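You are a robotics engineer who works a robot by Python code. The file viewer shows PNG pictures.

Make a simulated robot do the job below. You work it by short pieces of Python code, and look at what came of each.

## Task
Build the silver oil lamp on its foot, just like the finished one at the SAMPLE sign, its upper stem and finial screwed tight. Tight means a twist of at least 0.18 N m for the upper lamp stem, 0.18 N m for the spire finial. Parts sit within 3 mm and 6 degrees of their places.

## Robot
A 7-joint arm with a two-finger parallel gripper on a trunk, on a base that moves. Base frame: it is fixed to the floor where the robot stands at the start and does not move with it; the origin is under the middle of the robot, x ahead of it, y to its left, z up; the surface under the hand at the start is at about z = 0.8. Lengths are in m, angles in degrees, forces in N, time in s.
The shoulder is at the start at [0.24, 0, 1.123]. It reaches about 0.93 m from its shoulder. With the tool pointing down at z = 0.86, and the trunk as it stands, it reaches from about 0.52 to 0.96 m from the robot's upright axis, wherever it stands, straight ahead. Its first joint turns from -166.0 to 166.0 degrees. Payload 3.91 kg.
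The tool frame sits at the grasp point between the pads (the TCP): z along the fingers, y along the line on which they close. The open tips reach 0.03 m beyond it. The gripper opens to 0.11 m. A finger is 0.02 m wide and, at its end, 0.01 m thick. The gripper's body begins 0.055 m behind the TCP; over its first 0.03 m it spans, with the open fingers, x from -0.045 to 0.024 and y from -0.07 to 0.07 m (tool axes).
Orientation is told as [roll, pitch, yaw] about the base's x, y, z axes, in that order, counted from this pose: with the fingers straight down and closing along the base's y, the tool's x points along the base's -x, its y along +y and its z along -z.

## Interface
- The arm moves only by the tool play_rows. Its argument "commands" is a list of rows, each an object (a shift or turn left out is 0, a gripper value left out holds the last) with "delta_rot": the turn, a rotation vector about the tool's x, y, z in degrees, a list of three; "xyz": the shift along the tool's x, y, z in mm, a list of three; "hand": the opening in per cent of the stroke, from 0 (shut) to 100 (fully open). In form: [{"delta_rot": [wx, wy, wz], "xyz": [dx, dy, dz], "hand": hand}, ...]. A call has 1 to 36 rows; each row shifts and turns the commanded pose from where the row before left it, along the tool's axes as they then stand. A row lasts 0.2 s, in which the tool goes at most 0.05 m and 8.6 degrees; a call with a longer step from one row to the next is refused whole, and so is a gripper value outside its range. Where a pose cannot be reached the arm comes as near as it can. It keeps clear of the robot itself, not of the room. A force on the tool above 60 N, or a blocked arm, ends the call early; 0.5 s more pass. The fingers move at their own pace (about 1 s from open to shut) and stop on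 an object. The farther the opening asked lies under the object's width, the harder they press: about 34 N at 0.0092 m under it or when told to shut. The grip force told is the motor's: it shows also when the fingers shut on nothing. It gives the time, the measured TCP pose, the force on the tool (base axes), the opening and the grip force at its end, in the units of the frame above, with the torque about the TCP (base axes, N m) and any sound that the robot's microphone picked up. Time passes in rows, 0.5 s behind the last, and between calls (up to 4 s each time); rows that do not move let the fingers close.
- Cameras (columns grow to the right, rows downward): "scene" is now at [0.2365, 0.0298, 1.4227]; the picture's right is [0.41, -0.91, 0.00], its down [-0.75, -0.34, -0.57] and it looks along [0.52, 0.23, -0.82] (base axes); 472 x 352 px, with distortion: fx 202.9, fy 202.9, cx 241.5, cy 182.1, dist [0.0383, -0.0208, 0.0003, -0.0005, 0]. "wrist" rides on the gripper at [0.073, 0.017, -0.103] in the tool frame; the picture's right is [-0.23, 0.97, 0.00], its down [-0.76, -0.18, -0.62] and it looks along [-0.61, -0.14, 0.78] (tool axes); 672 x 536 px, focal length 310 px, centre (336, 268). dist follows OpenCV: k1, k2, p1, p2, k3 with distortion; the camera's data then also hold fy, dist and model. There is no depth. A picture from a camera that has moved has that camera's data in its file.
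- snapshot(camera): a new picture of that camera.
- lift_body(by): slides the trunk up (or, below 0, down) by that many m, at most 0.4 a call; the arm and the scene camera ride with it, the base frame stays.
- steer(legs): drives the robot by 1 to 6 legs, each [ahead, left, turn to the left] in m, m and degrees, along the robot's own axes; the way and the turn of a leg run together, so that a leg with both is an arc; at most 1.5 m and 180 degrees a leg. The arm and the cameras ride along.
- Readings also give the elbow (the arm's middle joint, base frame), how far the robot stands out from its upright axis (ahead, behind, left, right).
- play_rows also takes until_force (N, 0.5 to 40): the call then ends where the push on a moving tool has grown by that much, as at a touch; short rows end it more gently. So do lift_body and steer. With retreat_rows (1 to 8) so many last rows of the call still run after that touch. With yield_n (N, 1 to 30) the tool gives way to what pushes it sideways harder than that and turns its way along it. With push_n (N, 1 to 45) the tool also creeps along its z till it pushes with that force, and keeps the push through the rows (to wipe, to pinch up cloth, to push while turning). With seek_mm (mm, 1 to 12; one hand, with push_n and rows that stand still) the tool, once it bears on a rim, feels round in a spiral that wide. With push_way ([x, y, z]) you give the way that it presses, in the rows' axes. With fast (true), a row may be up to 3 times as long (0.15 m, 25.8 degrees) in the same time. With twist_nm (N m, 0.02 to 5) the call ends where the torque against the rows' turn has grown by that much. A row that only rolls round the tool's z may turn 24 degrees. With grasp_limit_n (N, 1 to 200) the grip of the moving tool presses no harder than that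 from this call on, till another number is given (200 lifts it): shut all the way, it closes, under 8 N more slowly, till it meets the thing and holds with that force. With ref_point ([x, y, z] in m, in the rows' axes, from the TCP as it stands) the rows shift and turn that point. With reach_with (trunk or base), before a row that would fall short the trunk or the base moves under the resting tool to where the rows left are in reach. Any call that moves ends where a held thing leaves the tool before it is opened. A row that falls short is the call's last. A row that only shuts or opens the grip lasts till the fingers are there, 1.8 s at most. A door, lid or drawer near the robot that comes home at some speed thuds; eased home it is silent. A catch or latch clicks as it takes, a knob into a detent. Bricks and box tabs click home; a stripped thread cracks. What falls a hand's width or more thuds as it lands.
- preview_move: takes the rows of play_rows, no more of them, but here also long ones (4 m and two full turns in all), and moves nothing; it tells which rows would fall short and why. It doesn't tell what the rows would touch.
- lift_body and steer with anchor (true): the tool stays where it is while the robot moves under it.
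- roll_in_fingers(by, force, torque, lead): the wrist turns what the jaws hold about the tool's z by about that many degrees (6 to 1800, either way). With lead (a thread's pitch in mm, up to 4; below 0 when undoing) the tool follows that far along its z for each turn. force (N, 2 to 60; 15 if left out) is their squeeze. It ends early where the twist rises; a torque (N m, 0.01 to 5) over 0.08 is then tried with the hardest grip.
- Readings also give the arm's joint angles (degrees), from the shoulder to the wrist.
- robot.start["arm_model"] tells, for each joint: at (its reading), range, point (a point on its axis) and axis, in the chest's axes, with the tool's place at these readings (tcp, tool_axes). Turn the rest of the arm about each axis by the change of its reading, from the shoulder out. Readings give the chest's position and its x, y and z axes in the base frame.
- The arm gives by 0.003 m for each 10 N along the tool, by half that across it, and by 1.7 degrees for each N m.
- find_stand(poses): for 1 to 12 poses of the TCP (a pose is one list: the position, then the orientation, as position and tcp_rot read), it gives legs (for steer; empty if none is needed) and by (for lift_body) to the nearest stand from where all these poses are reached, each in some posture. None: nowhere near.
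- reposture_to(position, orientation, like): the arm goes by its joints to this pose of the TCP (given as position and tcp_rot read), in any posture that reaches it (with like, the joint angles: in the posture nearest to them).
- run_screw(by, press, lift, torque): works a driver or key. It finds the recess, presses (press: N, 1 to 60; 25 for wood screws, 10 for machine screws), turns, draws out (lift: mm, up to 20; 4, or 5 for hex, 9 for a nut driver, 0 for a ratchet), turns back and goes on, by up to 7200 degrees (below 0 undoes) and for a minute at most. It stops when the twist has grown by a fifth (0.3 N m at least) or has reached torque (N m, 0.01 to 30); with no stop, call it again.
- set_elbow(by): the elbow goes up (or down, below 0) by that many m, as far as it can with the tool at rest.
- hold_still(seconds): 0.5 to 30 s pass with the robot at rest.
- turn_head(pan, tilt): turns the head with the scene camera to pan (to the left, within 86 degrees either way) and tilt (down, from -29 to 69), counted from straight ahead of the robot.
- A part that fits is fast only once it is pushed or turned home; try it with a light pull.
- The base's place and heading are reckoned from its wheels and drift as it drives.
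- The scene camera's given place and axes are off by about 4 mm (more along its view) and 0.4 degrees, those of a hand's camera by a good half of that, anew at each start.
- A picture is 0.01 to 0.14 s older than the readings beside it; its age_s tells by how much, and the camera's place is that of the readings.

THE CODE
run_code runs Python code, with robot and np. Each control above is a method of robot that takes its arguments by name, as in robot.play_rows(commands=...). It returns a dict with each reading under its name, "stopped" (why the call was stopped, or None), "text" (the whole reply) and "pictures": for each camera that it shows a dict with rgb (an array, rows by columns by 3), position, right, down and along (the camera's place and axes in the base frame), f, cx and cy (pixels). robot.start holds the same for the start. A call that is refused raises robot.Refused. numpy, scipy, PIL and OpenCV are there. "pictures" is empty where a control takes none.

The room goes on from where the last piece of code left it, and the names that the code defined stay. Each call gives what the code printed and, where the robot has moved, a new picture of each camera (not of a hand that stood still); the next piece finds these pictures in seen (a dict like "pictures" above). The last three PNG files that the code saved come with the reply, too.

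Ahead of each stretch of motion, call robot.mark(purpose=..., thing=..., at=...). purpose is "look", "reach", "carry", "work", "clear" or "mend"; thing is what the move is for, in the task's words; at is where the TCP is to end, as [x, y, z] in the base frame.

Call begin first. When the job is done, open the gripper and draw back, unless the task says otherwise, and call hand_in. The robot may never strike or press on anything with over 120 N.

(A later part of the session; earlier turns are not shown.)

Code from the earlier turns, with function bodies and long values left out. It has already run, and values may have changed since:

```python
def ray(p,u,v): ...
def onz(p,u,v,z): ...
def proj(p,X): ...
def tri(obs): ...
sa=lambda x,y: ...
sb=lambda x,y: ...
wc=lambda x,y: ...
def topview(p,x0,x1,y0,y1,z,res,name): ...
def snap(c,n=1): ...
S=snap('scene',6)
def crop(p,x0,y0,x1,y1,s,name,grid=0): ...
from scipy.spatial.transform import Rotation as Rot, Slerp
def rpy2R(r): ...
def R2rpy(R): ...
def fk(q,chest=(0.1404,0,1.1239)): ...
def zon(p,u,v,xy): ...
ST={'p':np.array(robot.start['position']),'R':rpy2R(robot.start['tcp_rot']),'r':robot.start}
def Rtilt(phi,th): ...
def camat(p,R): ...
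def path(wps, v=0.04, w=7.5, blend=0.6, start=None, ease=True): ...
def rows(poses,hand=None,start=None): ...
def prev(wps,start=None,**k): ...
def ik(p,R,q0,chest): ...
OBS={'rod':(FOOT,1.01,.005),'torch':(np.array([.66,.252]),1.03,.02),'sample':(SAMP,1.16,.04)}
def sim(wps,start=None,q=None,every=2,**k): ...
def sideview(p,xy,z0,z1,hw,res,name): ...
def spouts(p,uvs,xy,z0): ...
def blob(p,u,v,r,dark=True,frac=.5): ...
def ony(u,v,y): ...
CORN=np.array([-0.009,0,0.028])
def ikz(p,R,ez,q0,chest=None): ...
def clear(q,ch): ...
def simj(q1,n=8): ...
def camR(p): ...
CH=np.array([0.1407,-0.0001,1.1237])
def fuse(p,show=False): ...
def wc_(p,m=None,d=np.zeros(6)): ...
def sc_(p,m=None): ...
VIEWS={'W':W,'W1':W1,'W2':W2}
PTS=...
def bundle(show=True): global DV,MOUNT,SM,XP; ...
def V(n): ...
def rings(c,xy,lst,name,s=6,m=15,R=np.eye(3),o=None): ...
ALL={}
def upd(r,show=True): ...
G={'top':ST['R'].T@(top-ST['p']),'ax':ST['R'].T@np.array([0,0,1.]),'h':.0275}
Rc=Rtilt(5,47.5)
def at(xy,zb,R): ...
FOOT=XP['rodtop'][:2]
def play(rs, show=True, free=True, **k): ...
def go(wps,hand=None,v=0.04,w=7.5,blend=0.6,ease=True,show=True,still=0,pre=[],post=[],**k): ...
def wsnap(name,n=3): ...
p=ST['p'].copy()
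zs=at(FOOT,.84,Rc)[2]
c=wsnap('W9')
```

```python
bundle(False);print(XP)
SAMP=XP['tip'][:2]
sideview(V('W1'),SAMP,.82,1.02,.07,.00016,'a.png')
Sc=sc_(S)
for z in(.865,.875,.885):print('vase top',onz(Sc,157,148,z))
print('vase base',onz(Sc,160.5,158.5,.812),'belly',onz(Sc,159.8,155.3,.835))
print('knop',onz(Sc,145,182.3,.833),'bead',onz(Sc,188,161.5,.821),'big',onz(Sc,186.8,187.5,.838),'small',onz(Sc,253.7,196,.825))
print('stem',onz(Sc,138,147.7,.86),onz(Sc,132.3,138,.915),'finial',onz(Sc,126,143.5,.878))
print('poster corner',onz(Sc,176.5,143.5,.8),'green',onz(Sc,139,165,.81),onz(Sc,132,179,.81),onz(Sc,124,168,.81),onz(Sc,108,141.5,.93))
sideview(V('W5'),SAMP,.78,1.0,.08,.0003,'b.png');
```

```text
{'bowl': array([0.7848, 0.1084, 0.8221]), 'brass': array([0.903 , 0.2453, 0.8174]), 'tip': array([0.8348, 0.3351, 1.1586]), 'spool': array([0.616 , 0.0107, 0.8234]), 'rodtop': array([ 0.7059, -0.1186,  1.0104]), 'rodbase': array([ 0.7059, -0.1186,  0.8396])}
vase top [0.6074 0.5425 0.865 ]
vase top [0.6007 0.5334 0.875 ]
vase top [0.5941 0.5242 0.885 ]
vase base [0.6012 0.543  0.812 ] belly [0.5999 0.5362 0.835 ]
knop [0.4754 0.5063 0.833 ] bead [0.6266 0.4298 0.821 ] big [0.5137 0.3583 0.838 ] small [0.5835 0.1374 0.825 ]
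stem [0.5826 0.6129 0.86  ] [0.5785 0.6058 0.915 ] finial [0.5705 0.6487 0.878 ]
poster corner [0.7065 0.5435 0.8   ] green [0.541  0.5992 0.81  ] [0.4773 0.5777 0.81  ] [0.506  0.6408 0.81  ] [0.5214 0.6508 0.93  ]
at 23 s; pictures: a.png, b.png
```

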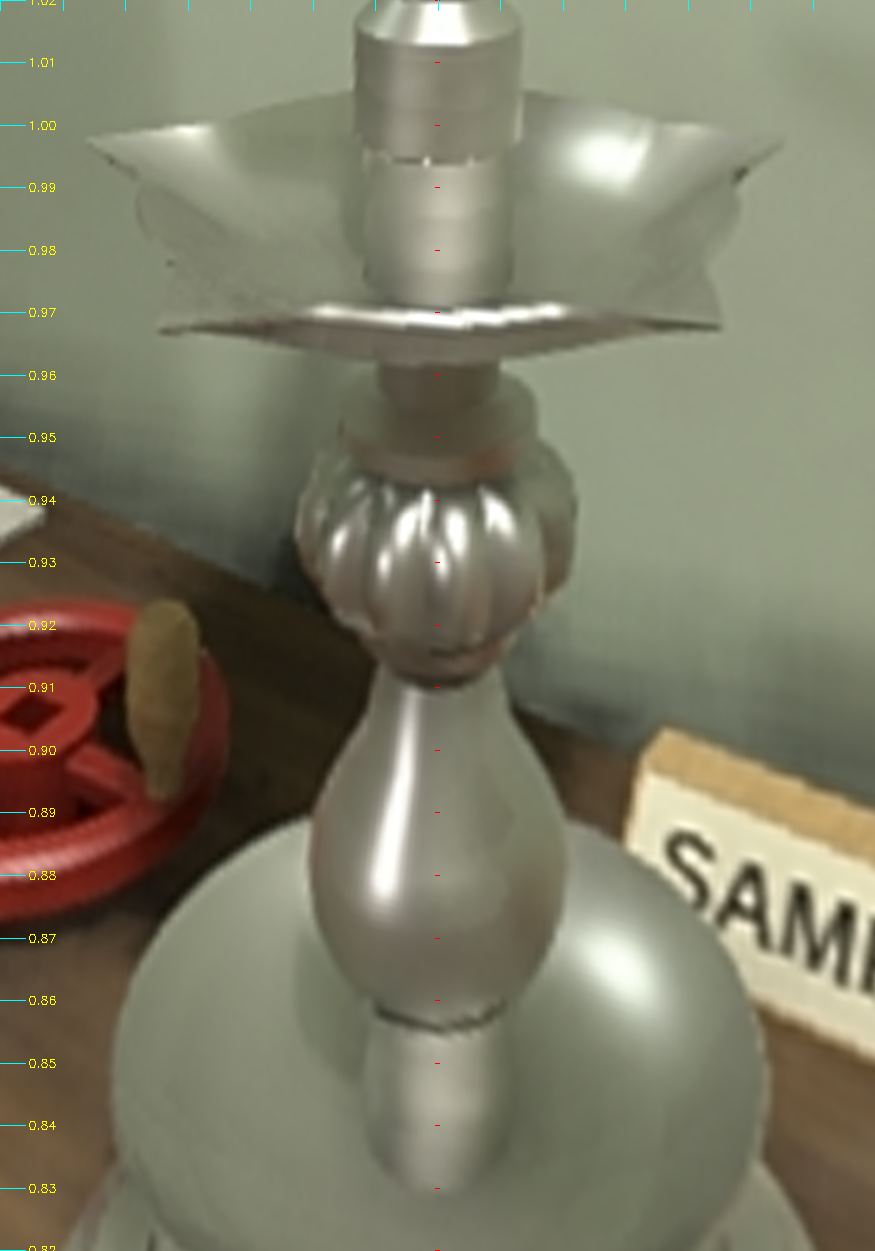

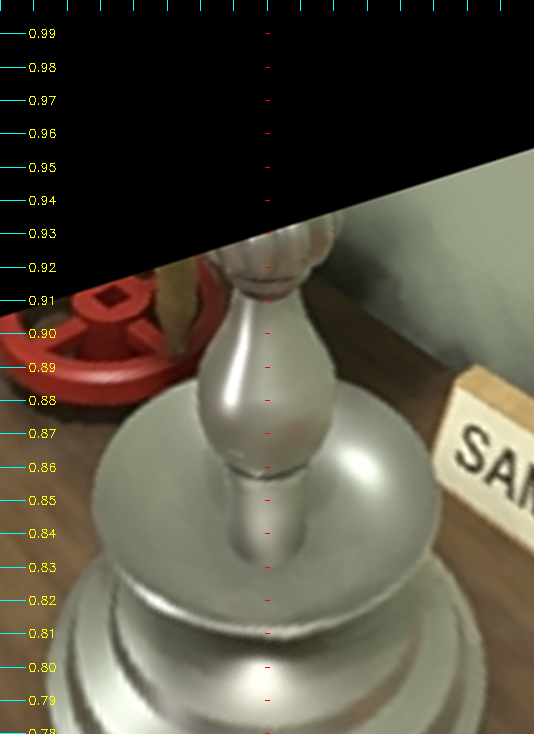

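```python
VASE=np.array([.600,.535]);Rv=Rtilt(42,47);pv=np.r_[VASE,.819]-Rv@CORN
OBS['sample']=(SAMP,1.16,.04);OBS['post']=(np.array([.51,.643]),.94,.015)
p=ST['p'].copy()
prev_=pv-0.045*np.array([np.cos(.733),np.sin(.733),0])+[0,0,.07]
wp=[(p+[0,0,.006],None),(p+[-.035,-.003,.035],None),(np.array([.645,-.06,1.03]),Rtilt(8,47)),(np.array([.65,.08,1.115]),Rtilt(18,47)),(np.array([.59,.31,1.115]),Rtilt(32,47)),(prev_,Rv)]
q=sim(wp+[(pv,Rv)]);prev(wp+[(pv,Rv)]);
```

```text
0 [ 0.684 -0.121  0.883] [  93.   83. -106.  135. -144.   50.   55.] e0.0 elb [ 0.25 -0.36  1.07] {'rod': -0.01, 'torch': 0.278, 'sample': 0.368, 'post': 0.678}
2 [ 0.654 -0.107  0.939] [  96.   89.  -99.  143. -136.   52.   56.] e0.0 elb [ 0.24 -0.36  1.11] {'rod': 0.022, 'torch': 0.266, 'sample': 0.366, 'post': 0.663}
4 [ 0.647 -0.071  1.007] [  93.   96.  -87.  146. -123.   57.   59.] e0.0 elb [ 0.26 -0.36  1.16] {'rod': 0.021, 'torch': 0.23, 'sample': 0.337, 'post': 0.637}
6 [ 0.647 -0.016  1.057] [  85.  101.  -77.  147. -114.   61.   63.] e0.0 elb [ 0.3  -0.35  1.2 ] {'rod': 0.049, 'torch': 0.175, 'sample': 0.291, 'post': 0.595}
8 [0.649 0.051 1.097] [  75.  107.  -70.  144. -107.   64.   67.] e0.0 elb [ 0.36 -0.32  1.24] {'rod': 0.122, 'torch': 0.118, 'sample': 0.24, 'post': 0.539}
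10 [0.639 0.122 1.115] [  64.  112.  -69.  142. -105.   66.   73.] e0.0 elb [ 0.41 -0.28  1.27] {'rod': 0.196, 'torch': 0.071, 'sample': 0.202, 'post': 0.475}
12 [0.619 0.197 1.115] [  51.  116.  -71.  141. -106.   67.   81.] e0.0 elb [ 0.47 -0.23  1.29] {'rod': 0.27, 'torch': 0.057, 'sample': 0.188, 'post': 0.402}
14 [0.6   0.272 1.115] [  37.  119.  -75.  137. -107.   68.   86.] e0.0 elb [ 0.51 -0.16  1.31] {'rod': 0.29, 'torch': 0.045, 'sample': 0.169, 'post': 0.331}
16 [0.585 0.336 1.087] [  23.  119.  -83.  133. -113.   69.   91.] e0.0 elb [ 0.54 -0.09  1.3 ] {'rod': 0.273, 'torch': 0.035, 'sample': 0.156, 'post': 0.261}
18 [0.576 0.388 1.03 ] [  11.  115.  -94.  129. -122.   70.   96.] e0.0 elb [ 0.57 -0.03  1.27] {'rod': 0.243, 'torch': 0.07, 'sample': 0.16, 'post': 0.189}
20 [0.566 0.44  0.975] [   1.  108. -102.  123. -131.   69.   98.] e0.0 elb [0.58 0.03 1.23] {'rod': 0.227, 'torch': 0.102, 'sample': 0.178, 'post': 0.125}
22 [0.56  0.49  0.917] [  -8.  102. -108.  115. -137.   67.   99.] e0.0 elb [0.59 0.08 1.19] {'rod': 0.228, 'torch': 0.091, 'sample': 0.202, 'post': 0.073}
24 [0.583 0.52  0.857] [ -12.   95. -113.  104. -143.   63.   98.] e0.0 elb [0.58 0.11 1.14] {'rod': 0.225, 'torch': 0.055, 'sample': 0.198, 'post': 0.055}
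25 [0.589 0.525 0.845] [ -13.   94. -114.  102. -144.   61.   98.] e0.0 elb [0.58 0.11 1.13] {'rod': 0.225, 'torch': 0.049, 'sample': 0.197, 'post': 0.054}
26 every row is in reach
at 23 s; pictures: scene, wrist
```

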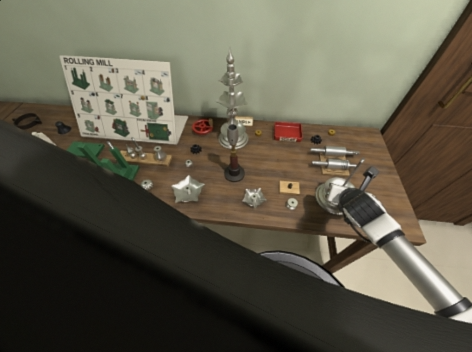

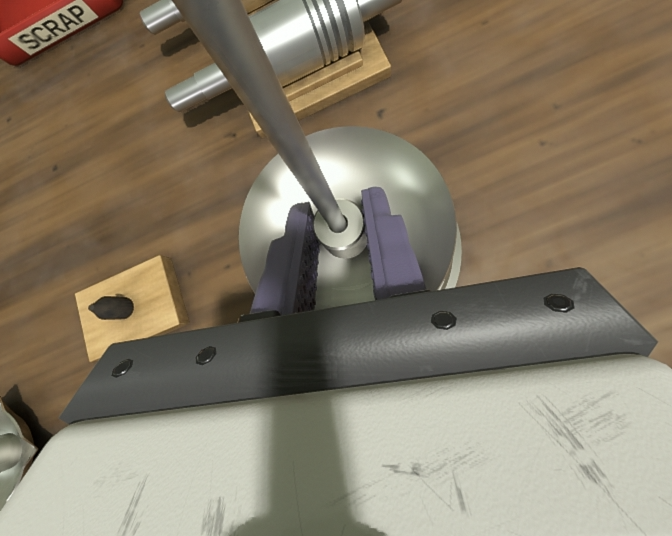

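```python
robot.mark(purpose='clear',thing='drip bowl',at=[.657,-.123,.92])
r=play([{'hand':29}],show=False)
p=ST['p'].copy()
wp=[(p+[0,0,.008],None),(p+[-.036,-.003,.045],None),(np.array([.655,-.075,1.03]),Rtilt(10,47)),(np.array([.68,.08,1.12]),Rtilt(18,47)),(np.array([.605,.33,1.12]),Rtilt(32,47)),(prev_,Rv)]
robot.mark(purpose='reach',thing='vase-shaped lower stem',at=pv.tolist())
r=go(wp,hand=lambda i,n:29 if i<6 else 56,still=1)
c=wsnap('V1');crop(c,130,100,450,330,4,'a.png',10);
```

```text
time_s: 28.9
position: [0.5582, 0.4965, 0.9135]
tcp_rot: [0.0, 46.7, -138.3]
wrist_force: [-0.5, 0.2, -1.0]
ft_torque: [0.03, -0.01, 0.04]
finger_gap: 0.0615
grip_force: 0.0
joint angles: [-6.8, 94.0, -103.1, 113.8, -140.2, 72.4, 92.5]
elbow: [0.5929, 0.0774, 1.1379]
joints allow a turn about the tool's z of: [110.0, -290.0]
chest position: [0.1398, -0.0004, 1.1231]
meas-cmd mm [ 2.9  0.8 -0.2] [-0.09  0.2  -0.28]
V1 [0.5589 0.4959 0.9143] [  -0.05   46.82 -138.28]
at 29 s; pictures: scene, wrist, a.png
```

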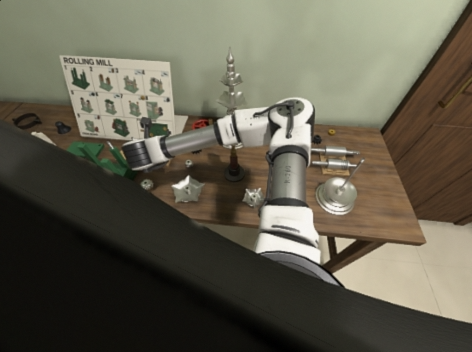

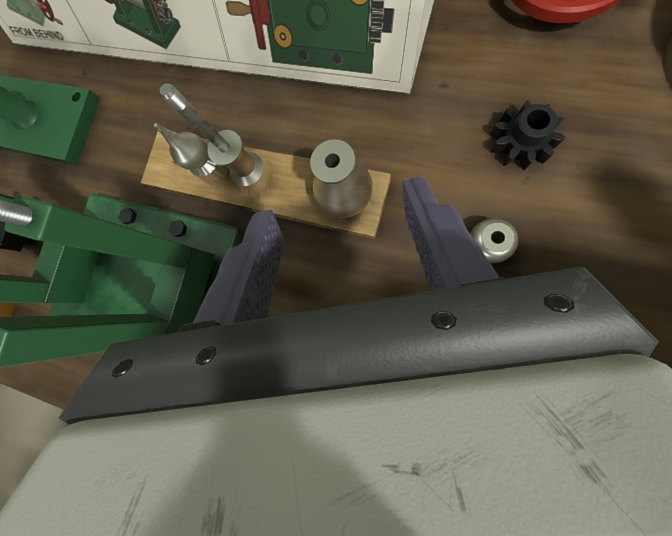

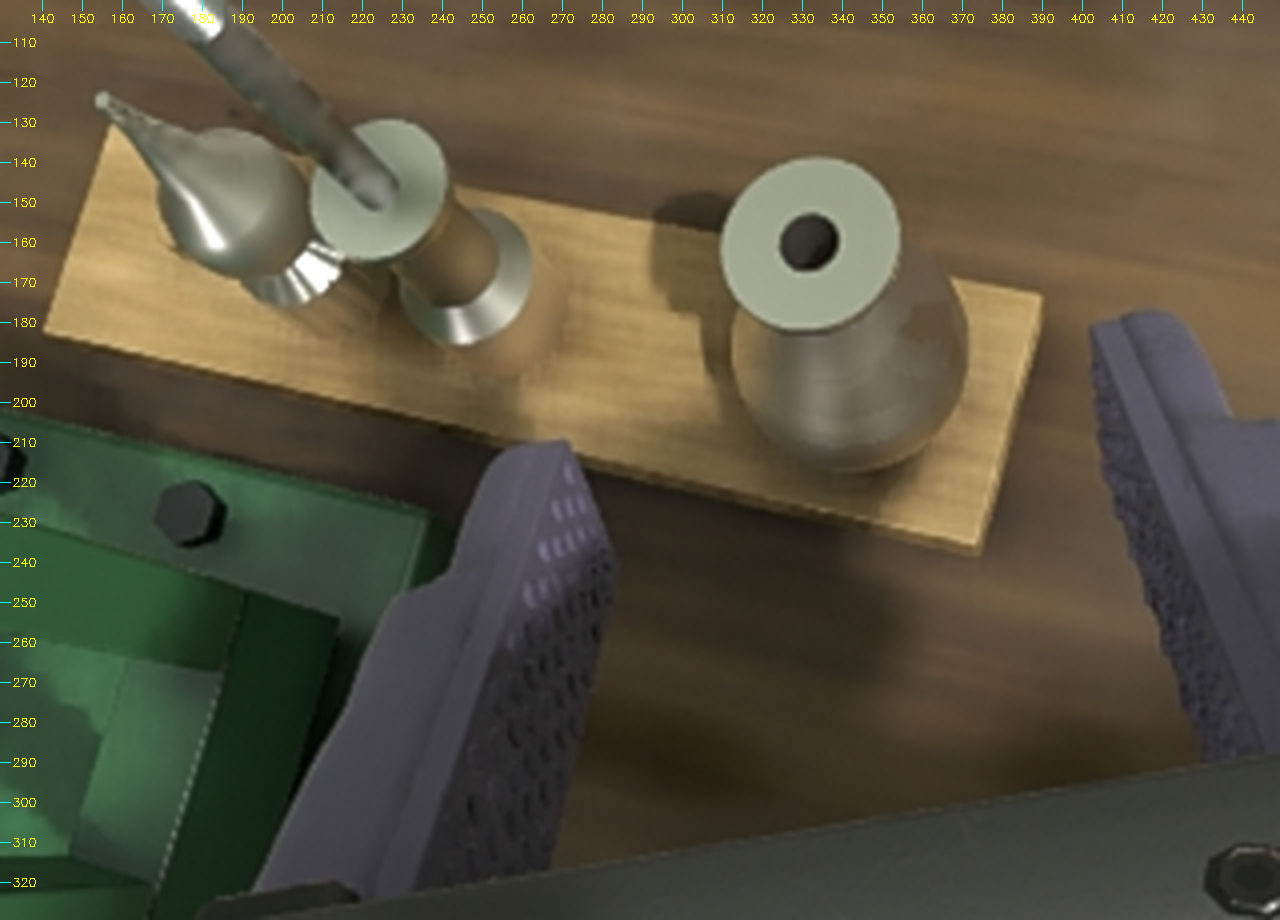

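```python
VIEWS['V1']=ALL['V1']
print(blob(c,332,160,11),blob(S,157,148,2),blob(c,497,237,9),blob(S,188,161.5,2))
PTS['vase']=[('V1',*blob(c,332,160,11)[:2],.3),('S',*blob(S,157,148,2)[:2],.25)]
PTS['bead']=[('V1',*blob(c,497,237,9)[:2],.3),('S',*blob(S,188,161.5,2)[:2],.3),('W5',*blob(V('W5'),29,365,5)[:2],.6)]
PTS['stemsh']=[('V1',224.2,147,.5),('S',138.2,147.9,.35)]
PTS['studtop']=[('V1',166.5,89.5,1),('S',131.8,137.6,.6)]
PTS['fintip']=[('V1',155,124.5,.5),('S',126,143.7,.7)]
PTS['rack1']=[('V1',390,173.5,.5),('S',171.3,154.5,.6)];PTS['rack2']=[('V1',373.5,235.5,.6),('S',167.3,163.7,.6)]
bundle();c=V('V1')
z=XP['vase'][2]
rings(c,XP['vase'],[(z,.0044),(z,.013),(z-.045,.0205),(z-.063,.011)],'a.png',s=8)
crop(c,140,70,280,210,7,'b.png',10);
```

```text
(331.9044599533081, 160.2440948486328, 13.873421669006348, 15.330141067504883) (157.08244466781616, 148.05348014831543, 1.2826180458068848, 2.004666328430176) (497.4772758483887, 236.94949531555176, 12.38809871673584, 13.675973892211914) (187.96556687355042, 161.37238931655884, 1.8791491985321045, 2.2737064361572266)
cost 5.445550123783911 43 mount [-1.63 -1.83 -0.22  0.15 -0.04 -0.06] scene [-0.15 -0.89 -0.55 -0.03  0.15  0.06] [ 9.4932 29.5221]
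{'W': array([-0.18,  0.22, -0.04,  0.03,  0.  ,  0.04]), 'W1': array([-0.25, -0.31, -0.25, -0.03,  0.04, -0.02]), 'W2': array([ 0.02, -0.01,  0.3 ,  0.02, -0.02, -0.01]), 'W3': array([ 0.32,  0.22, -0.1 , -0.02,  0.01, -0.  ]), 'W5': array([ 0.07, -0.12,  0.06, -0.  , -0.  , -0.  ]), 'W8': array([ 0.04,  0.01,  0.02, -0.  ,  0.  ,  0.  ]), 'V1': array([-0.02, -0.03,  0.01,  0.  , -0.  , -0.  ])}
{'bowl': array([0.7848, 0.1085, 0.8221]), 'brass': array([0.9032, 0.2454, 0.8172]), 'tip': array([0.8352, 0.3356, 1.1588]), 'spool': array([0.616 , 0.0108, 0.8231]), 'rodtop': array([ 0.7059, -0.1186,  1.0104]), 'rodbase': array([ 0.7059, -0.1186,  0.8395]), 'vase': array([0.6039, 0.5384, 0.8696]), 'bead': array([0.6273, 0.4313, 0.8205]), 'stemsh': array([0.5806, 0.61  , 0.8617]), 'studtop': array([0.5821, 0.615 , 0.9113]), 'fintip': array([0.568 , 0.6459, 0.8792]), 'rack1': array([0.6351, 0.5183, 0.8112]), 'rack2': array([0.5882, 0.5036, 0.8122])}
at 29 s; pictures: a.png, b.png
```

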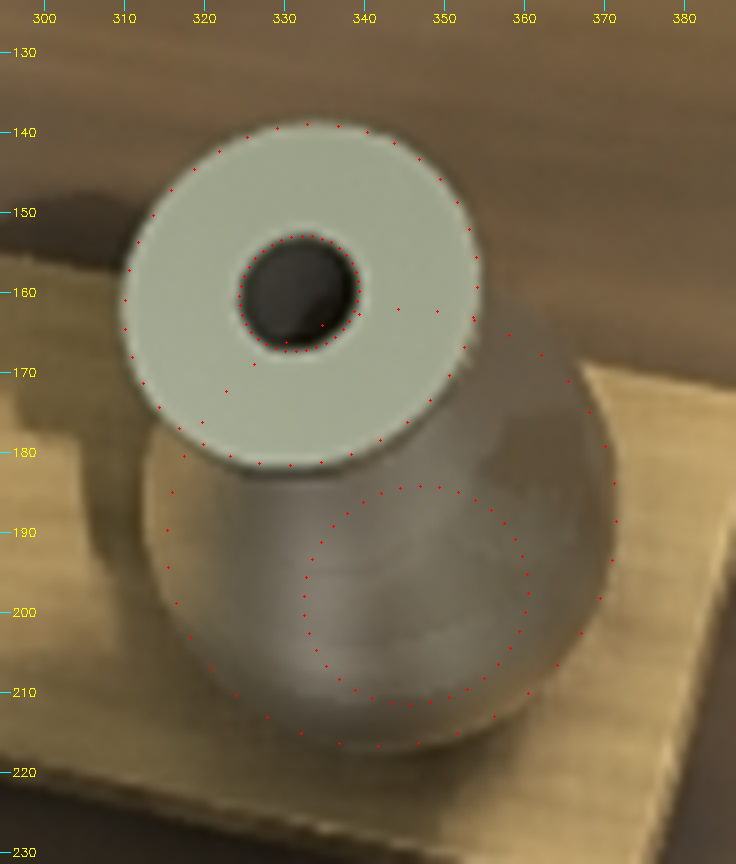

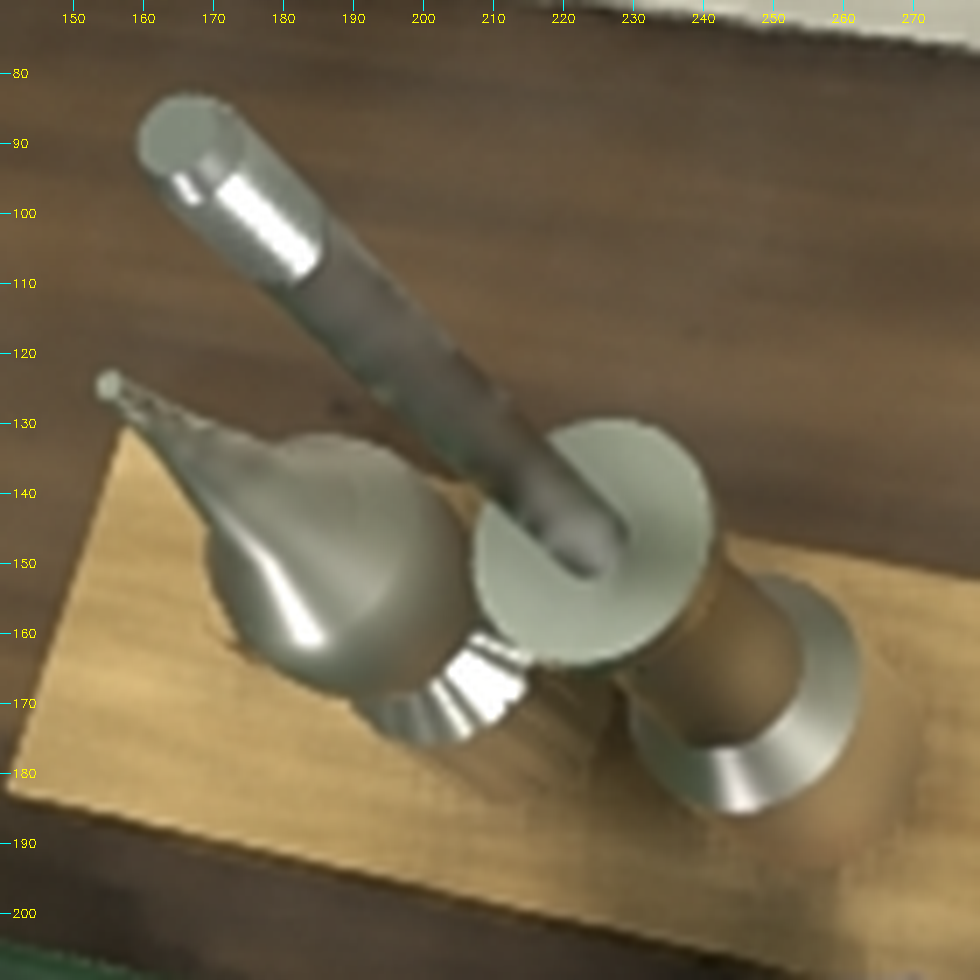

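```python
VASE=XP['vase'][:2];pv=np.r_[VASE,.831]-Rv@np.array([0,0,.0195])
ST['p']=.5*(ST['p']+ALL['V1']['p'])
r=go([(pv+[-.008,-.007,.022],Rv),(pv,Rv)],hand=51,v=.018,still=1)
c=wsnap('V2');print(pv);b=blob(c,320,190,20);print(b,onz(c,*b[:2],XP['vase'][2]))
rings(c,XP['vase'],[(z,.0044),(z,.013),(z-.04,.0205),(z-.058,.011)],'a.png',s=6,m=35)
```

```text
time_s: 30.8
position: [0.5927, 0.53, 0.8448]
tcp_rot: [0.0, 46.7, -138.3]
wrist_force: [-0.5, 0.1, -1.4]
ft_torque: [0.0, -0.01, 0.02]
finger_gap: 0.0562
grip_force: 0.1
joint angles: [-11.2, 87.8, -108.4, 101.0, -145.8, 64.8, 91.0]
elbow: [0.5847, 0.1042, 1.0955]
joints allow a turn about the tool's z of: [110.0, -300.0]
chest position: [0.1394, -0.0002, 1.1224]
meas-cmd mm [0.3 1.1 1.4] [-0.14  0.17 -0.25]
V2 [0.5938 0.53   0.8452] [  -0.     46.82 -138.21]
[0.5933 0.5288 0.8443]
(323.2207145690918, 196.22536087036133, 25.24529266357422, 27.149438858032227) [0.604  0.5386 0.8696]
at 31 s; pictures: scene, wrist, a.png
```

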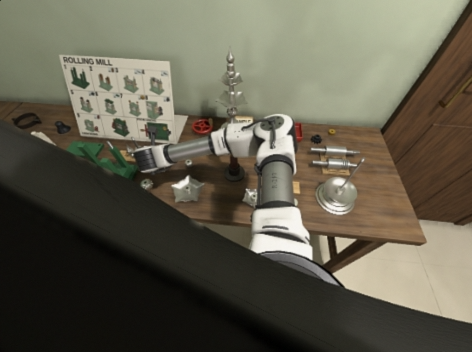

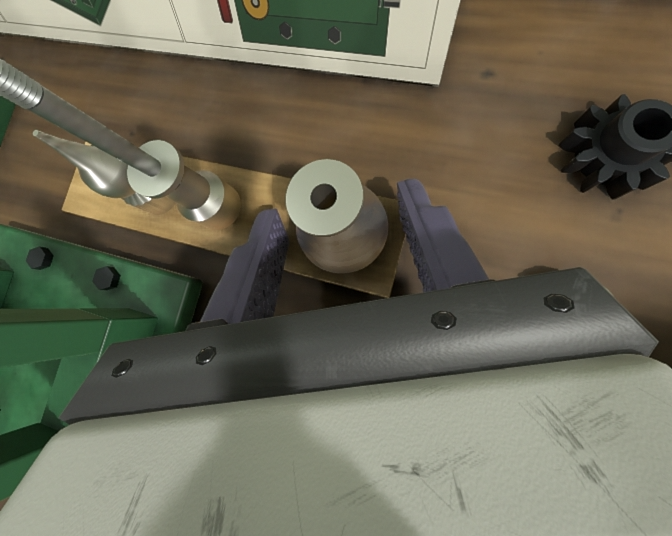

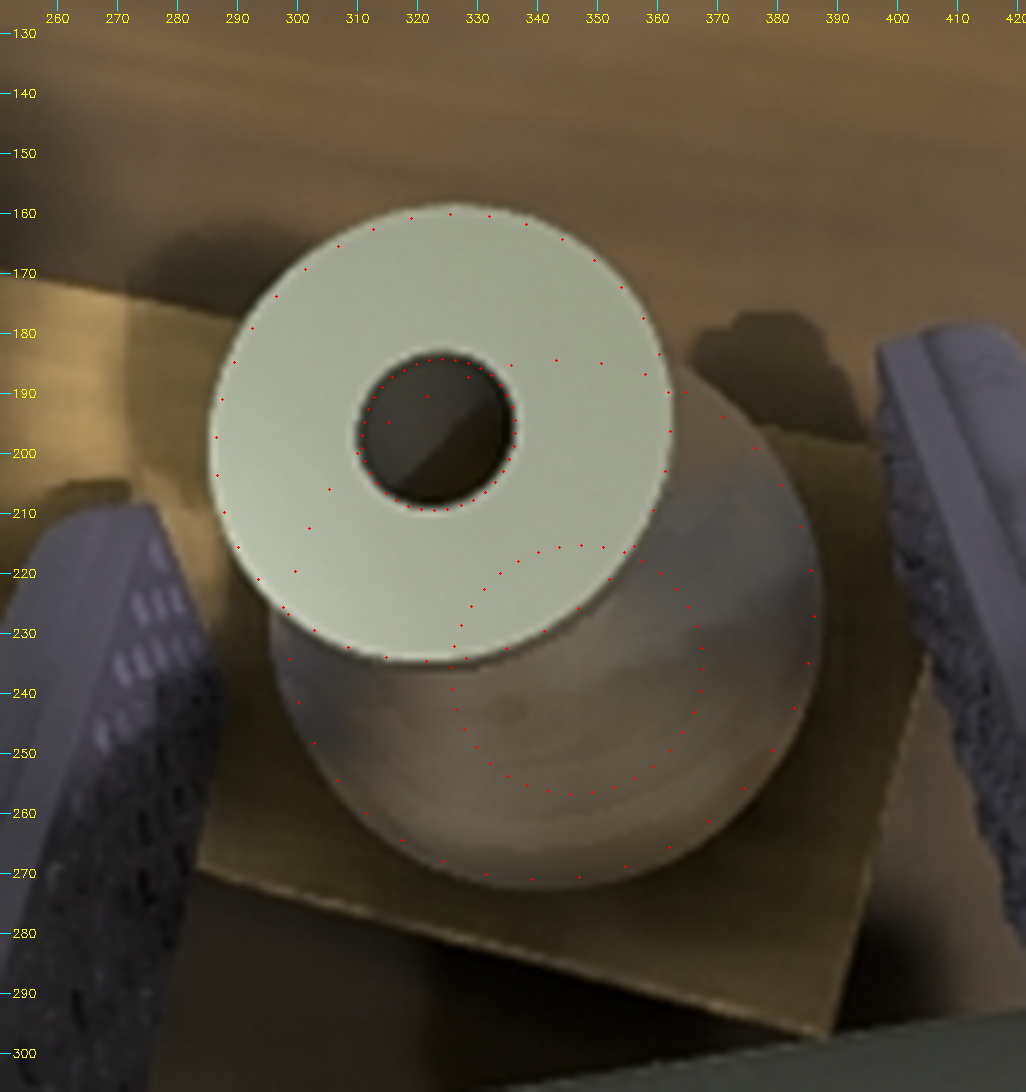

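```python
VIEWS['V2']=ALL['V2'];PTS['vase'].append(('V2',*b[:2],.3));PTS['rack2'].append(('V2',388.7,297.5,.7))
crop(c,0,40,250,240,5,'b.png',10)
r=play([{'hand':0}])
c=wsnap('V3');b=blob(c,323,196,20);print(b,onz(c,*b[:2],XP['vase'][2]))
rings(c,XP['vase'],[(z,.0044),(z,.013),(z-.04,.0205),(z-.058,.011)],'a.png',s=6,m=35)
```

```text
time_s: 32.0
position: [0.5927, 0.5299, 0.8448]
tcp_rot: [0.0, 46.7, -138.3]
wrist_force: [0.3, -0.5, 0.2]
mean force: [-0.13, 0.23, 0.15]
ft_torque: [0.01, 0.04, 0.01]
finger_gap: 0.0404
grip_force: 33.9
joint angles: [-11.2, 87.8, -108.3, 101.1, -145.8, 64.8, 91.0]
elbow: [0.583, 0.1022, 1.0926]
joints allow a turn about the tool's z of: [110.0, -300.0]
chest position: [0.1394, -0.0002, 1.1224]
meas-cmd mm [-0.4  0.9  1.3] [-0.03  0.14 -0.1 ]
V3 [0.5934 0.5302 0.8456] [  -0.08   46.83 -138.23]
(320.77923011779785, 196.42322731018066, 25.089452743530273, 27.017147064208984) [0.6032 0.5396 0.8696]
at 32 s; pictures: scene, wrist, b.png, a.png
```

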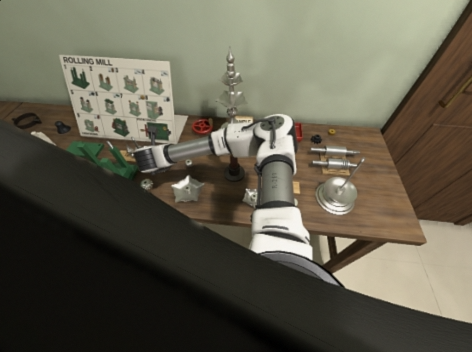

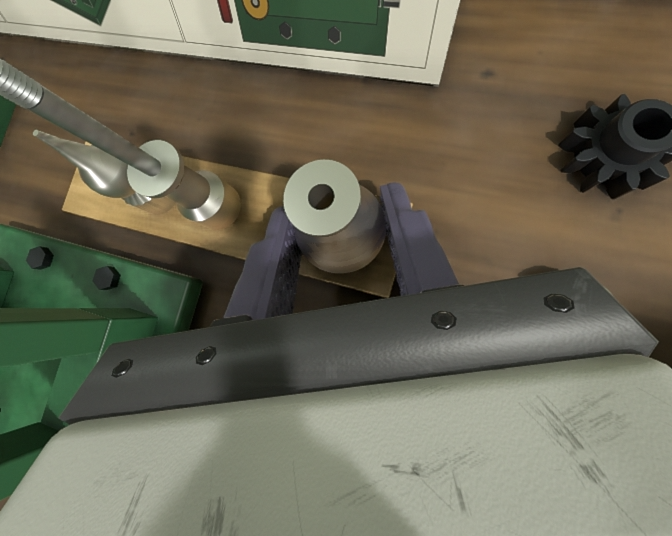

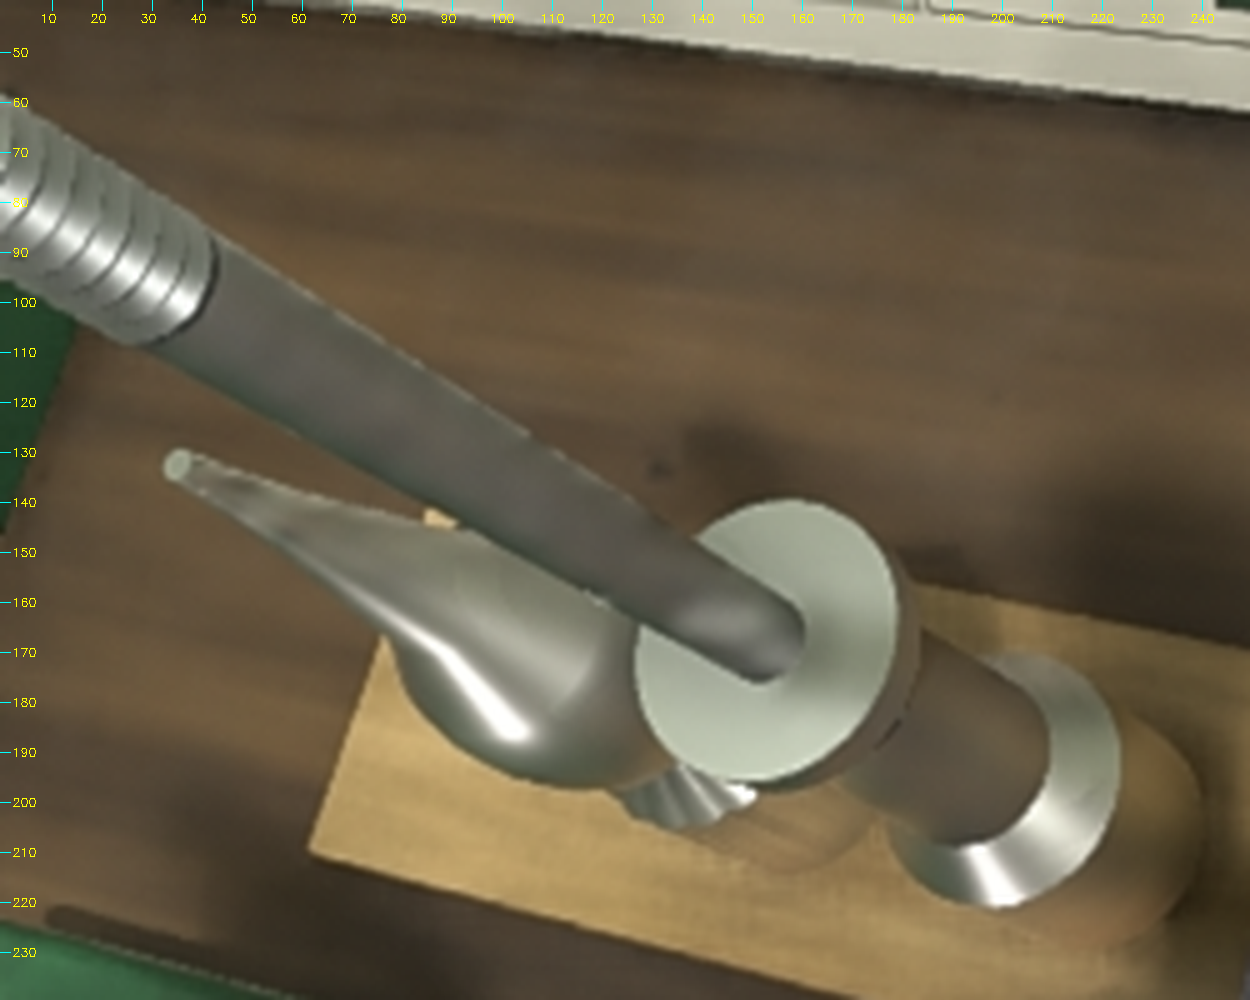

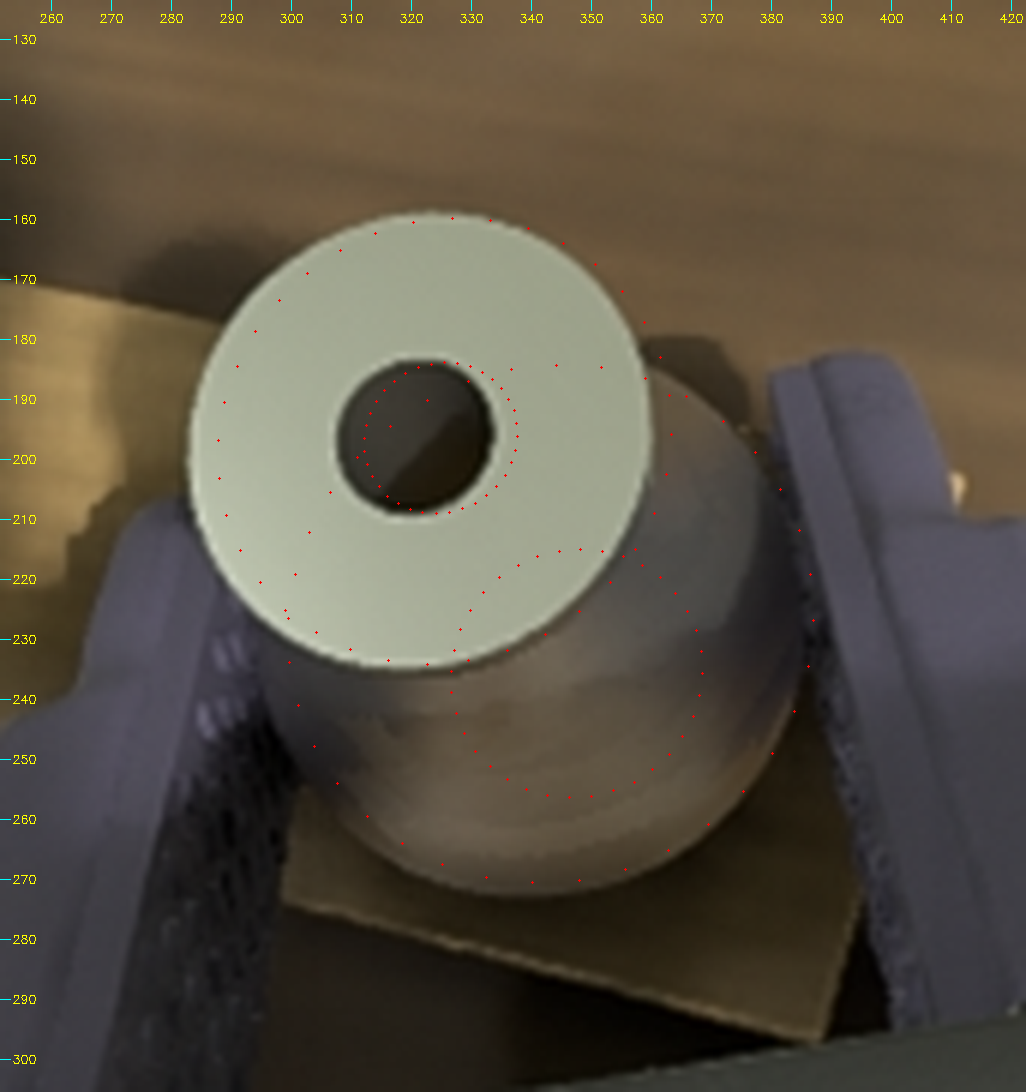

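```python
PTS['stemsh'].append(('V2',153,167.7,.5));PTS['fintip'].append(('V2',35.3,132.8,.5));bundle(False);print(XP)
def setG(name,uv,ztop,h):
    v=ALL[name];top=onz(wc_(v),*uv[:2],ztop);G.update(top=v['R'].T@(top-v['p']),ax=v['R'].T@np.array([0,0,1.]),h=h,uv=uv[:2]);print(G)
def Rup(R):
    a=R@G['ax'];v=np.cross(a,[0,0,1.]);return Rot.from_rotvec(v).as_matrix()@R
setG('V3',b,XP['vase'][2]+.0003,.058)
FOOT=np.array([.7060,-.1187]);Rc=Rup(Rtilt(5,47))
robot.mark(purpose='carry',thing='vase-shaped lower stem',at=at(FOOT,.863,Rc).tolist())
p=ST['p'].copy()
wp=[(p+[0,0,.06],None),(np.array([.595,.47,1.02]),Rtilt(39,47)),(np.array([.61,.33,1.125]),Rtilt(32,47)),(np.array([.675,.08,1.125]),Rtilt(18,47)),(at(FOOT+[0,.01],1.05,Rc),Rc),(at(FOOT,1.017,Rc),Rc)]
r=go(wp,still=2)
c=wsnap('V4');print(blob(c,*G['uv'],20))
def where(name):
    v=ALL[name];bt=v['p']+v['R']@(G['top']-G['ax']*G['h']);print('bottom',bt,'err mm',((bt[:2]-FOOT)*1000).round(1),'axis',(v['R']@G['ax']).round(4));return bt
bt=where('V4')
```

```text
{'bowl': array([0.7848, 0.1085, 0.8221]), 'brass': array([0.9032, 0.2454, 0.8172]), 'tip': array([0.8353, 0.3357, 1.1589]), 'spool': array([0.616 , 0.0108, 0.8231]), 'rodtop': array([ 0.7059, -0.1186,  1.0104]), 'rodbase': array([ 0.7059, -0.1186,  0.8396]), 'vase': array([0.6038, 0.5383, 0.8702]), 'bead': array([0.6274, 0.4313, 0.8205]), 'stemsh': array([0.5809, 0.6108, 0.8611]), 'studtop': array([0.5823, 0.6154, 0.9112]), 'fintip': array([0.5684, 0.6484, 0.8772]), 'rack1': array([0.6351, 0.5183, 0.8114]), 'rack2': array([0.5882, 0.5034, 0.8131])}
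{'top': array([ 0.0272, -0.0004, -0.0073]), 'ax': array([ 0.7294, -0.001 , -0.6841]), 'h': 0.058, 'uv': (320.77923011779785, 196.42322731018066)}
time_s: 37.1
position: [0.6936, -0.1196, 1.0473]
tcp_rot: [0.0, 46.9, -175.0]
wrist_force: [-0.9, 0.2, 0.1]
mean force: [0.21, -0.12, -1.7]
ft_torque: [0.01, 0.02, -0.02]
finger_gap: 0.0404
grip_force: 34.1
joint angles: [89.5, 83.7, -75.2, 135.5, -114.7, 69.1, 42.7]
elbow: [0.2803, -0.3586, 1.0911]
joints allow a turn about the tool's z of: [160.0, -140.0]
chest position: [0.1388, -0.0, 1.1235]
meas-cmd mm [ 0.6 -0.1 -1.9] [-0.12 -0.06 -0.  ]
V4 [ 0.6934 -0.1206  1.0482] [   0.13   46.87 -174.87]
(320.6572608947754, 196.45438766479492, 25.17299461364746, 27.314231872558594)
bottom [ 0.7067 -0.1192  1.0151] err mm [ 0.7 -0.5] axis [-0.0009  0.0024  1.    ]
at 37 s; pictures: scene, wrist
```

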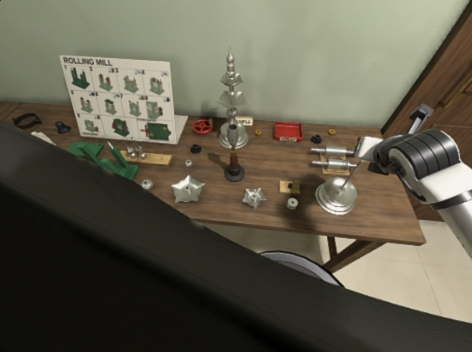

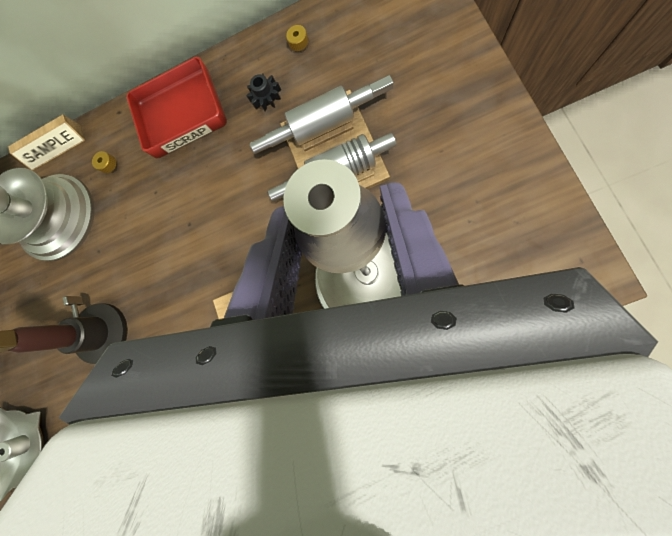

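```python
rings(c,FOOT,[(.8627,.012),(.8627,.0044),(.853,.052)],'b.png',s=8,m=5)
def insert(bt,depth,gain=.7,f=7):
    p=ST['p'].copy();d=np.r_[(FOOT-bt[:2])*gain,0];n=int(round((depth-.002)/.005))
    return play(rows([(p+d+[0,0,-.002-(depth-.002)*i/n],ST['R']) for i in range(0,n+1)]),until_force=f)
r=insert(bt,.03)
c=wsnap('V5');print(blob(c,*G['uv'],20));bt=where('V5')
```

```text
time_s: 38.9
position: [0.6929, -0.1211, 1.0172]
tcp_rot: [0.0, 46.9, -175.0]
wrist_force: [0.5, -0.4, -1.7]
ft_torque: [0.03, 0.02, 0.04]
finger_gap: 0.0404
grip_force: 33.9
joint angles: [90.5, 81.3, -80.3, 136.3, -119.8, 67.1, 42.9]
elbow: [0.2732, -0.3597, 1.0753]
joints allow a turn about the tool's z of: [170.0, -120.0]
chest position: [0.1403, 0.0004, 1.1241]
meas-cmd mm [ 0.7 -0.9 -2.9] [-0.1  -0.01  0.04]
V5 [ 0.6934 -0.1204  1.0169] [   0.11   46.89 -174.87]
(320.6572952270508, 196.45099067687988, 25.09270477294922, 27.213415145874023)
bottom [ 0.7066 -0.119   0.9837] err mm [ 0.6 -0.3] axis [-0.0011  0.0022  1.    ]
at 39 s; pictures: scene, wrist, b.png
```

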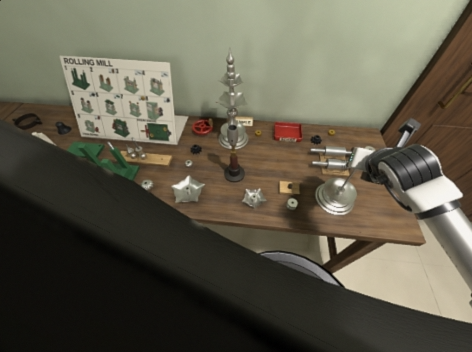

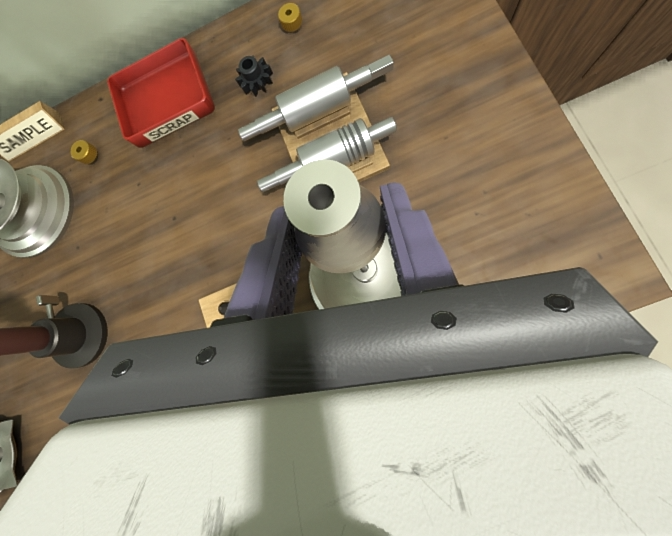

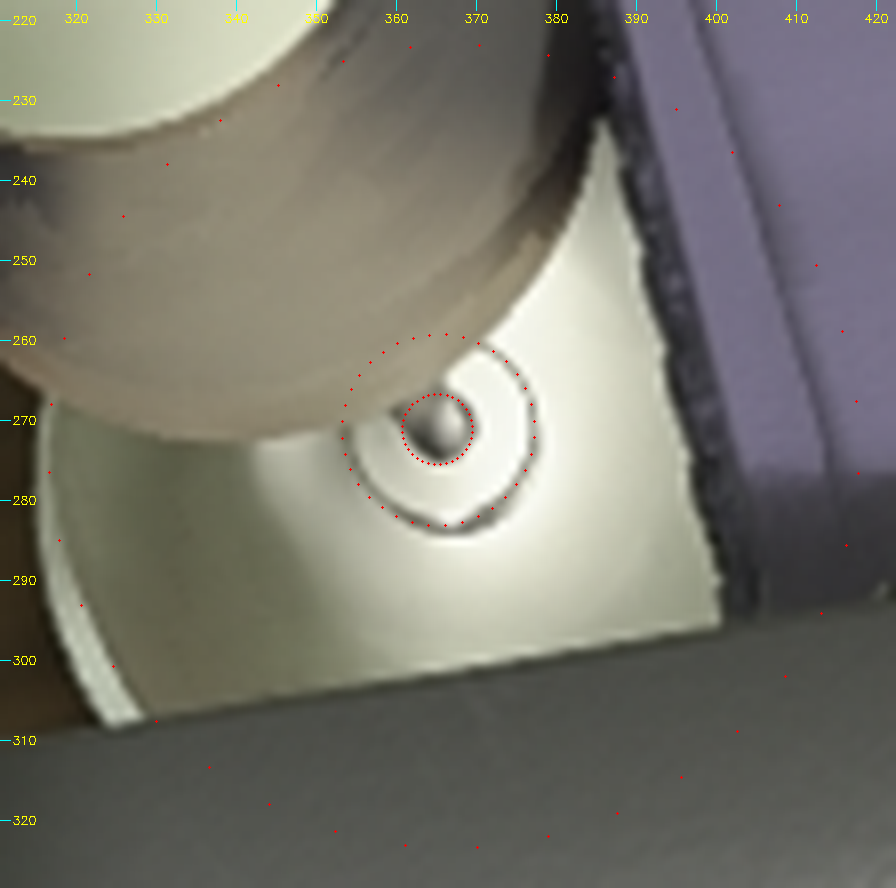

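```python
def seat(bt,zs,f=5):
    p=ST['p'].copy();dz=zs-bt[2]
    if dz<-.015: go([(p+[0,0,dz+.006],None)],v=.014,show=False)
    return go([(p+[0,0,dz-.009],None)],v=.003,ease=False,until_force=f)
r=seat(bt,.8627)
c=wsnap('V6');bt=where('V6');print('top',bt[2]+G['h'])
```

```text
time_s: 42.7
position: [0.694, -0.1198, 0.8958]
tcp_rot: [-0.2, 47.2, -174.8]
wrist_force: [-0.7, 0.6, -0.2]
ft_torque: [0.02, -0.01, 0.02]
finger_gap: 0.0404
grip_force: 33.6
joint angles: [94.4, 71.0, -98.6, 134.5, -138.8, 59.4, 41.5]
elbow: [0.2509, -0.3385, 0.999]
joints allow a turn about the tool's z of: [180.0, -130.0]
chest position: [0.14, 0.0005, 1.1237]
stopped in row 5: the force on the tool changed by as much as was asked; the commanded pose now lies on the row's line, as far along as the tool got
meas-cmd mm [1.3 0.1 7.7] [ 0.13 -0.3   0.23]
STOP stopped in row 5: the force on the tool changed by as much as was asked; the commanded pose now lies on the row's line, as far along as the tool got
V6 [ 0.6943 -0.1203  0.8961] [  -0.07   47.21 -174.81]
bottom [ 0.7077 -0.1187  0.8631] err mm [ 1.7 -0. ] axis [-0.0065 -0.0005  1.    ]
top 0.9211082121970673
at 43 s; pictures: scene, wrist
```

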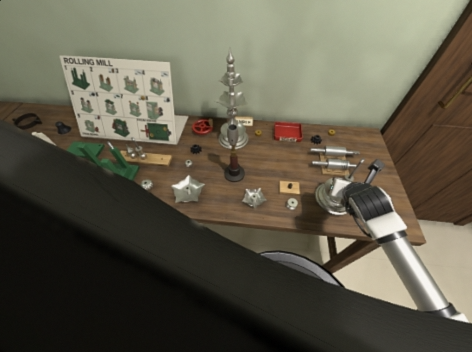

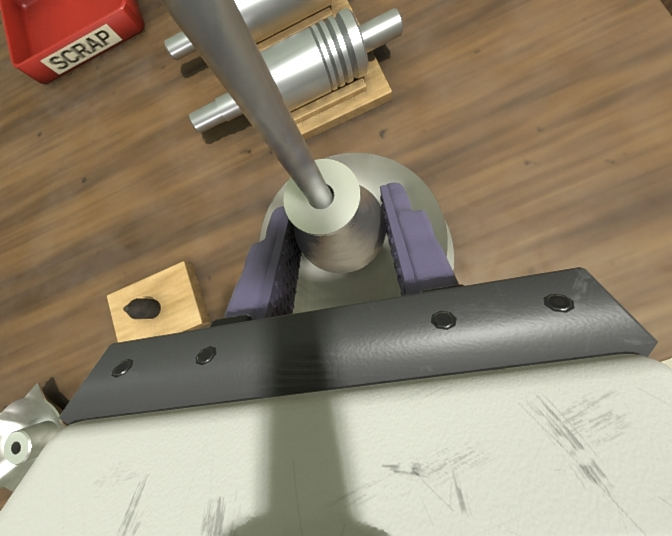

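```python
KN=onz(sc_(S),145,182.3,.826)[:2];print(KN)
Rk=Rtilt(50,30);pk=np.r_[KN,.8125]-Rk@np.array([-.001,0,.0235])
p=ST['p'].copy();up=np.array([.67,-.115,1.07]);Ru=Rtilt(8,38)
wp=[(p+[-.015,-.001,.012],None),(p+[-.04,-.003,.06],None),(up,Ru)]
q=sim(wp)
hi=pk+[0,-.03,.21]
q2,e,el=ikz(hi,Rk,1.27,np.array([10,115,-90,120,-120,70,96.]));print(q2.round(0),e,el)
for t in np.linspace(0,1,9):
    qq=q+(q2-q)*t;a,A,J=fk(qq,CH);print(a.round(3),J[3].round(2),clear(qq,CH))
sim([(pk,Rk)],start=(hi,Rk),q=q2);
```

```text
[0.4778 0.5128]
0 [ 0.686 -0.121  0.905] [  96.   72.  -98.  136. -138.   60.   41.] e0.0 elb [ 0.24 -0.34  1.01] {'rod': -0.011, 'torch': 0.278, 'sample': 0.367, 'post': 0.678}
2 [ 0.659 -0.122  0.96 ] [  98.   77.  -90.  141. -127.   64.   42.] e0.0 elb [ 0.23 -0.35  1.04] {'rod': 0.016, 'torch': 0.281, 'sample': 0.378, 'post': 0.679}
4 [ 0.664 -0.118  1.029] [  92.   86.  -77.  138. -109.   70.   40.] e0.0 elb [ 0.26 -0.36  1.1 ] {'rod': 0.012, 'torch': 0.277, 'sample': 0.373, 'post': 0.689}
6 [ 0.67  -0.115  1.07 ] [ 89.  90. -71. 133. -99.  74.  39.] e0.0 elb [ 0.28 -0.36  1.14] {'rod': 0.033, 'torch': 0.275, 'sample': 0.369, 'post': 0.698}
[ -7. 114. -89. 116. -98.  72.  79.] 1.779422521591174e-05 [0.5625 0.0741 1.27  ]
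[ 0.671 -0.116  1.07 ] [ 0.28 -0.36  1.14] {'rod': 0.032, 'torch': 0.276, 'sample': 0.369, 'post': 0.698}
[ 0.694 -0.038  1.062] [ 0.35 -0.34  1.15] {'rod': 0.028, 'torch': 0.199, 'sample': 0.291, 'post': 0.627}
[0.704 0.043 1.055] [ 0.42 -0.31  1.17] {'rod': 0.099, 'torch': 0.12, 'sample': 0.219, 'post': 0.551}
[0.699 0.126 1.049] [ 0.48 -0.26  1.19] {'rod': 0.166, 'torch': 0.039, 'sample': 0.162, 'post': 0.471}
[0.679 0.207 1.044] [ 0.53 -0.2   1.21] {'rod': 0.191, 'torch': -0.019, 'sample': 0.128, 'post': 0.389}
[0.646 0.284 1.041] [ 0.56 -0.14  1.22] {'rod': 0.192, 'torch': -0.002, 'sample': 0.11, 'post': 0.307}
[0.6   0.356 1.04 ] [ 0.58 -0.07  1.24] {'rod': 0.201, 'torch': 0.034, 'sample': 0.138, 'post': 0.229}
[0.541 0.42  1.041] [0.58 0.   1.25] {'rod': 0.236, 'torch': 0.117, 'sample': 0.197, 'post': 0.166}
[0.472 0.474 1.043] [0.56 0.07 1.27] {'rod': 0.288, 'torch': 0.196, 'sample': 0.271, 'post': 0.142}
0 [0.471 0.476 1.029] [  -7.  113.  -91.  117. -100.   71.   80.] e0.0 elb [0.56 0.08 1.26] {'rod': 0.285, 'torch': 0.189, 'sample': 0.267, 'post': 0.134}
2 [0.471 0.487 0.958] [ -11.  107.  -99.  116. -109.   68.   84.] e0.0 elb [0.57 0.1  1.23] {'rod': 0.27, 'torch': 0.145, 'sample': 0.246, 'post': 0.108}
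4 [0.471 0.498 0.881] [ -15.  101. -107.  113. -119.   66.   88.] e0.0 elb [0.58 0.12 1.18] {'rod': 0.258, 'torch': 0.101, 'sample': 0.231, 'post': 0.1}
6 [0.471 0.504 0.833] [ -17.   96. -112.  110. -124.   64.   90.] e0.0 elb [0.57 0.14 1.15] {'rod': 0.255, 'torch': 0.08, 'sample': 0.225, 'post': 0.094}
at 43 s; pictures: none, as the robot has not moved
```

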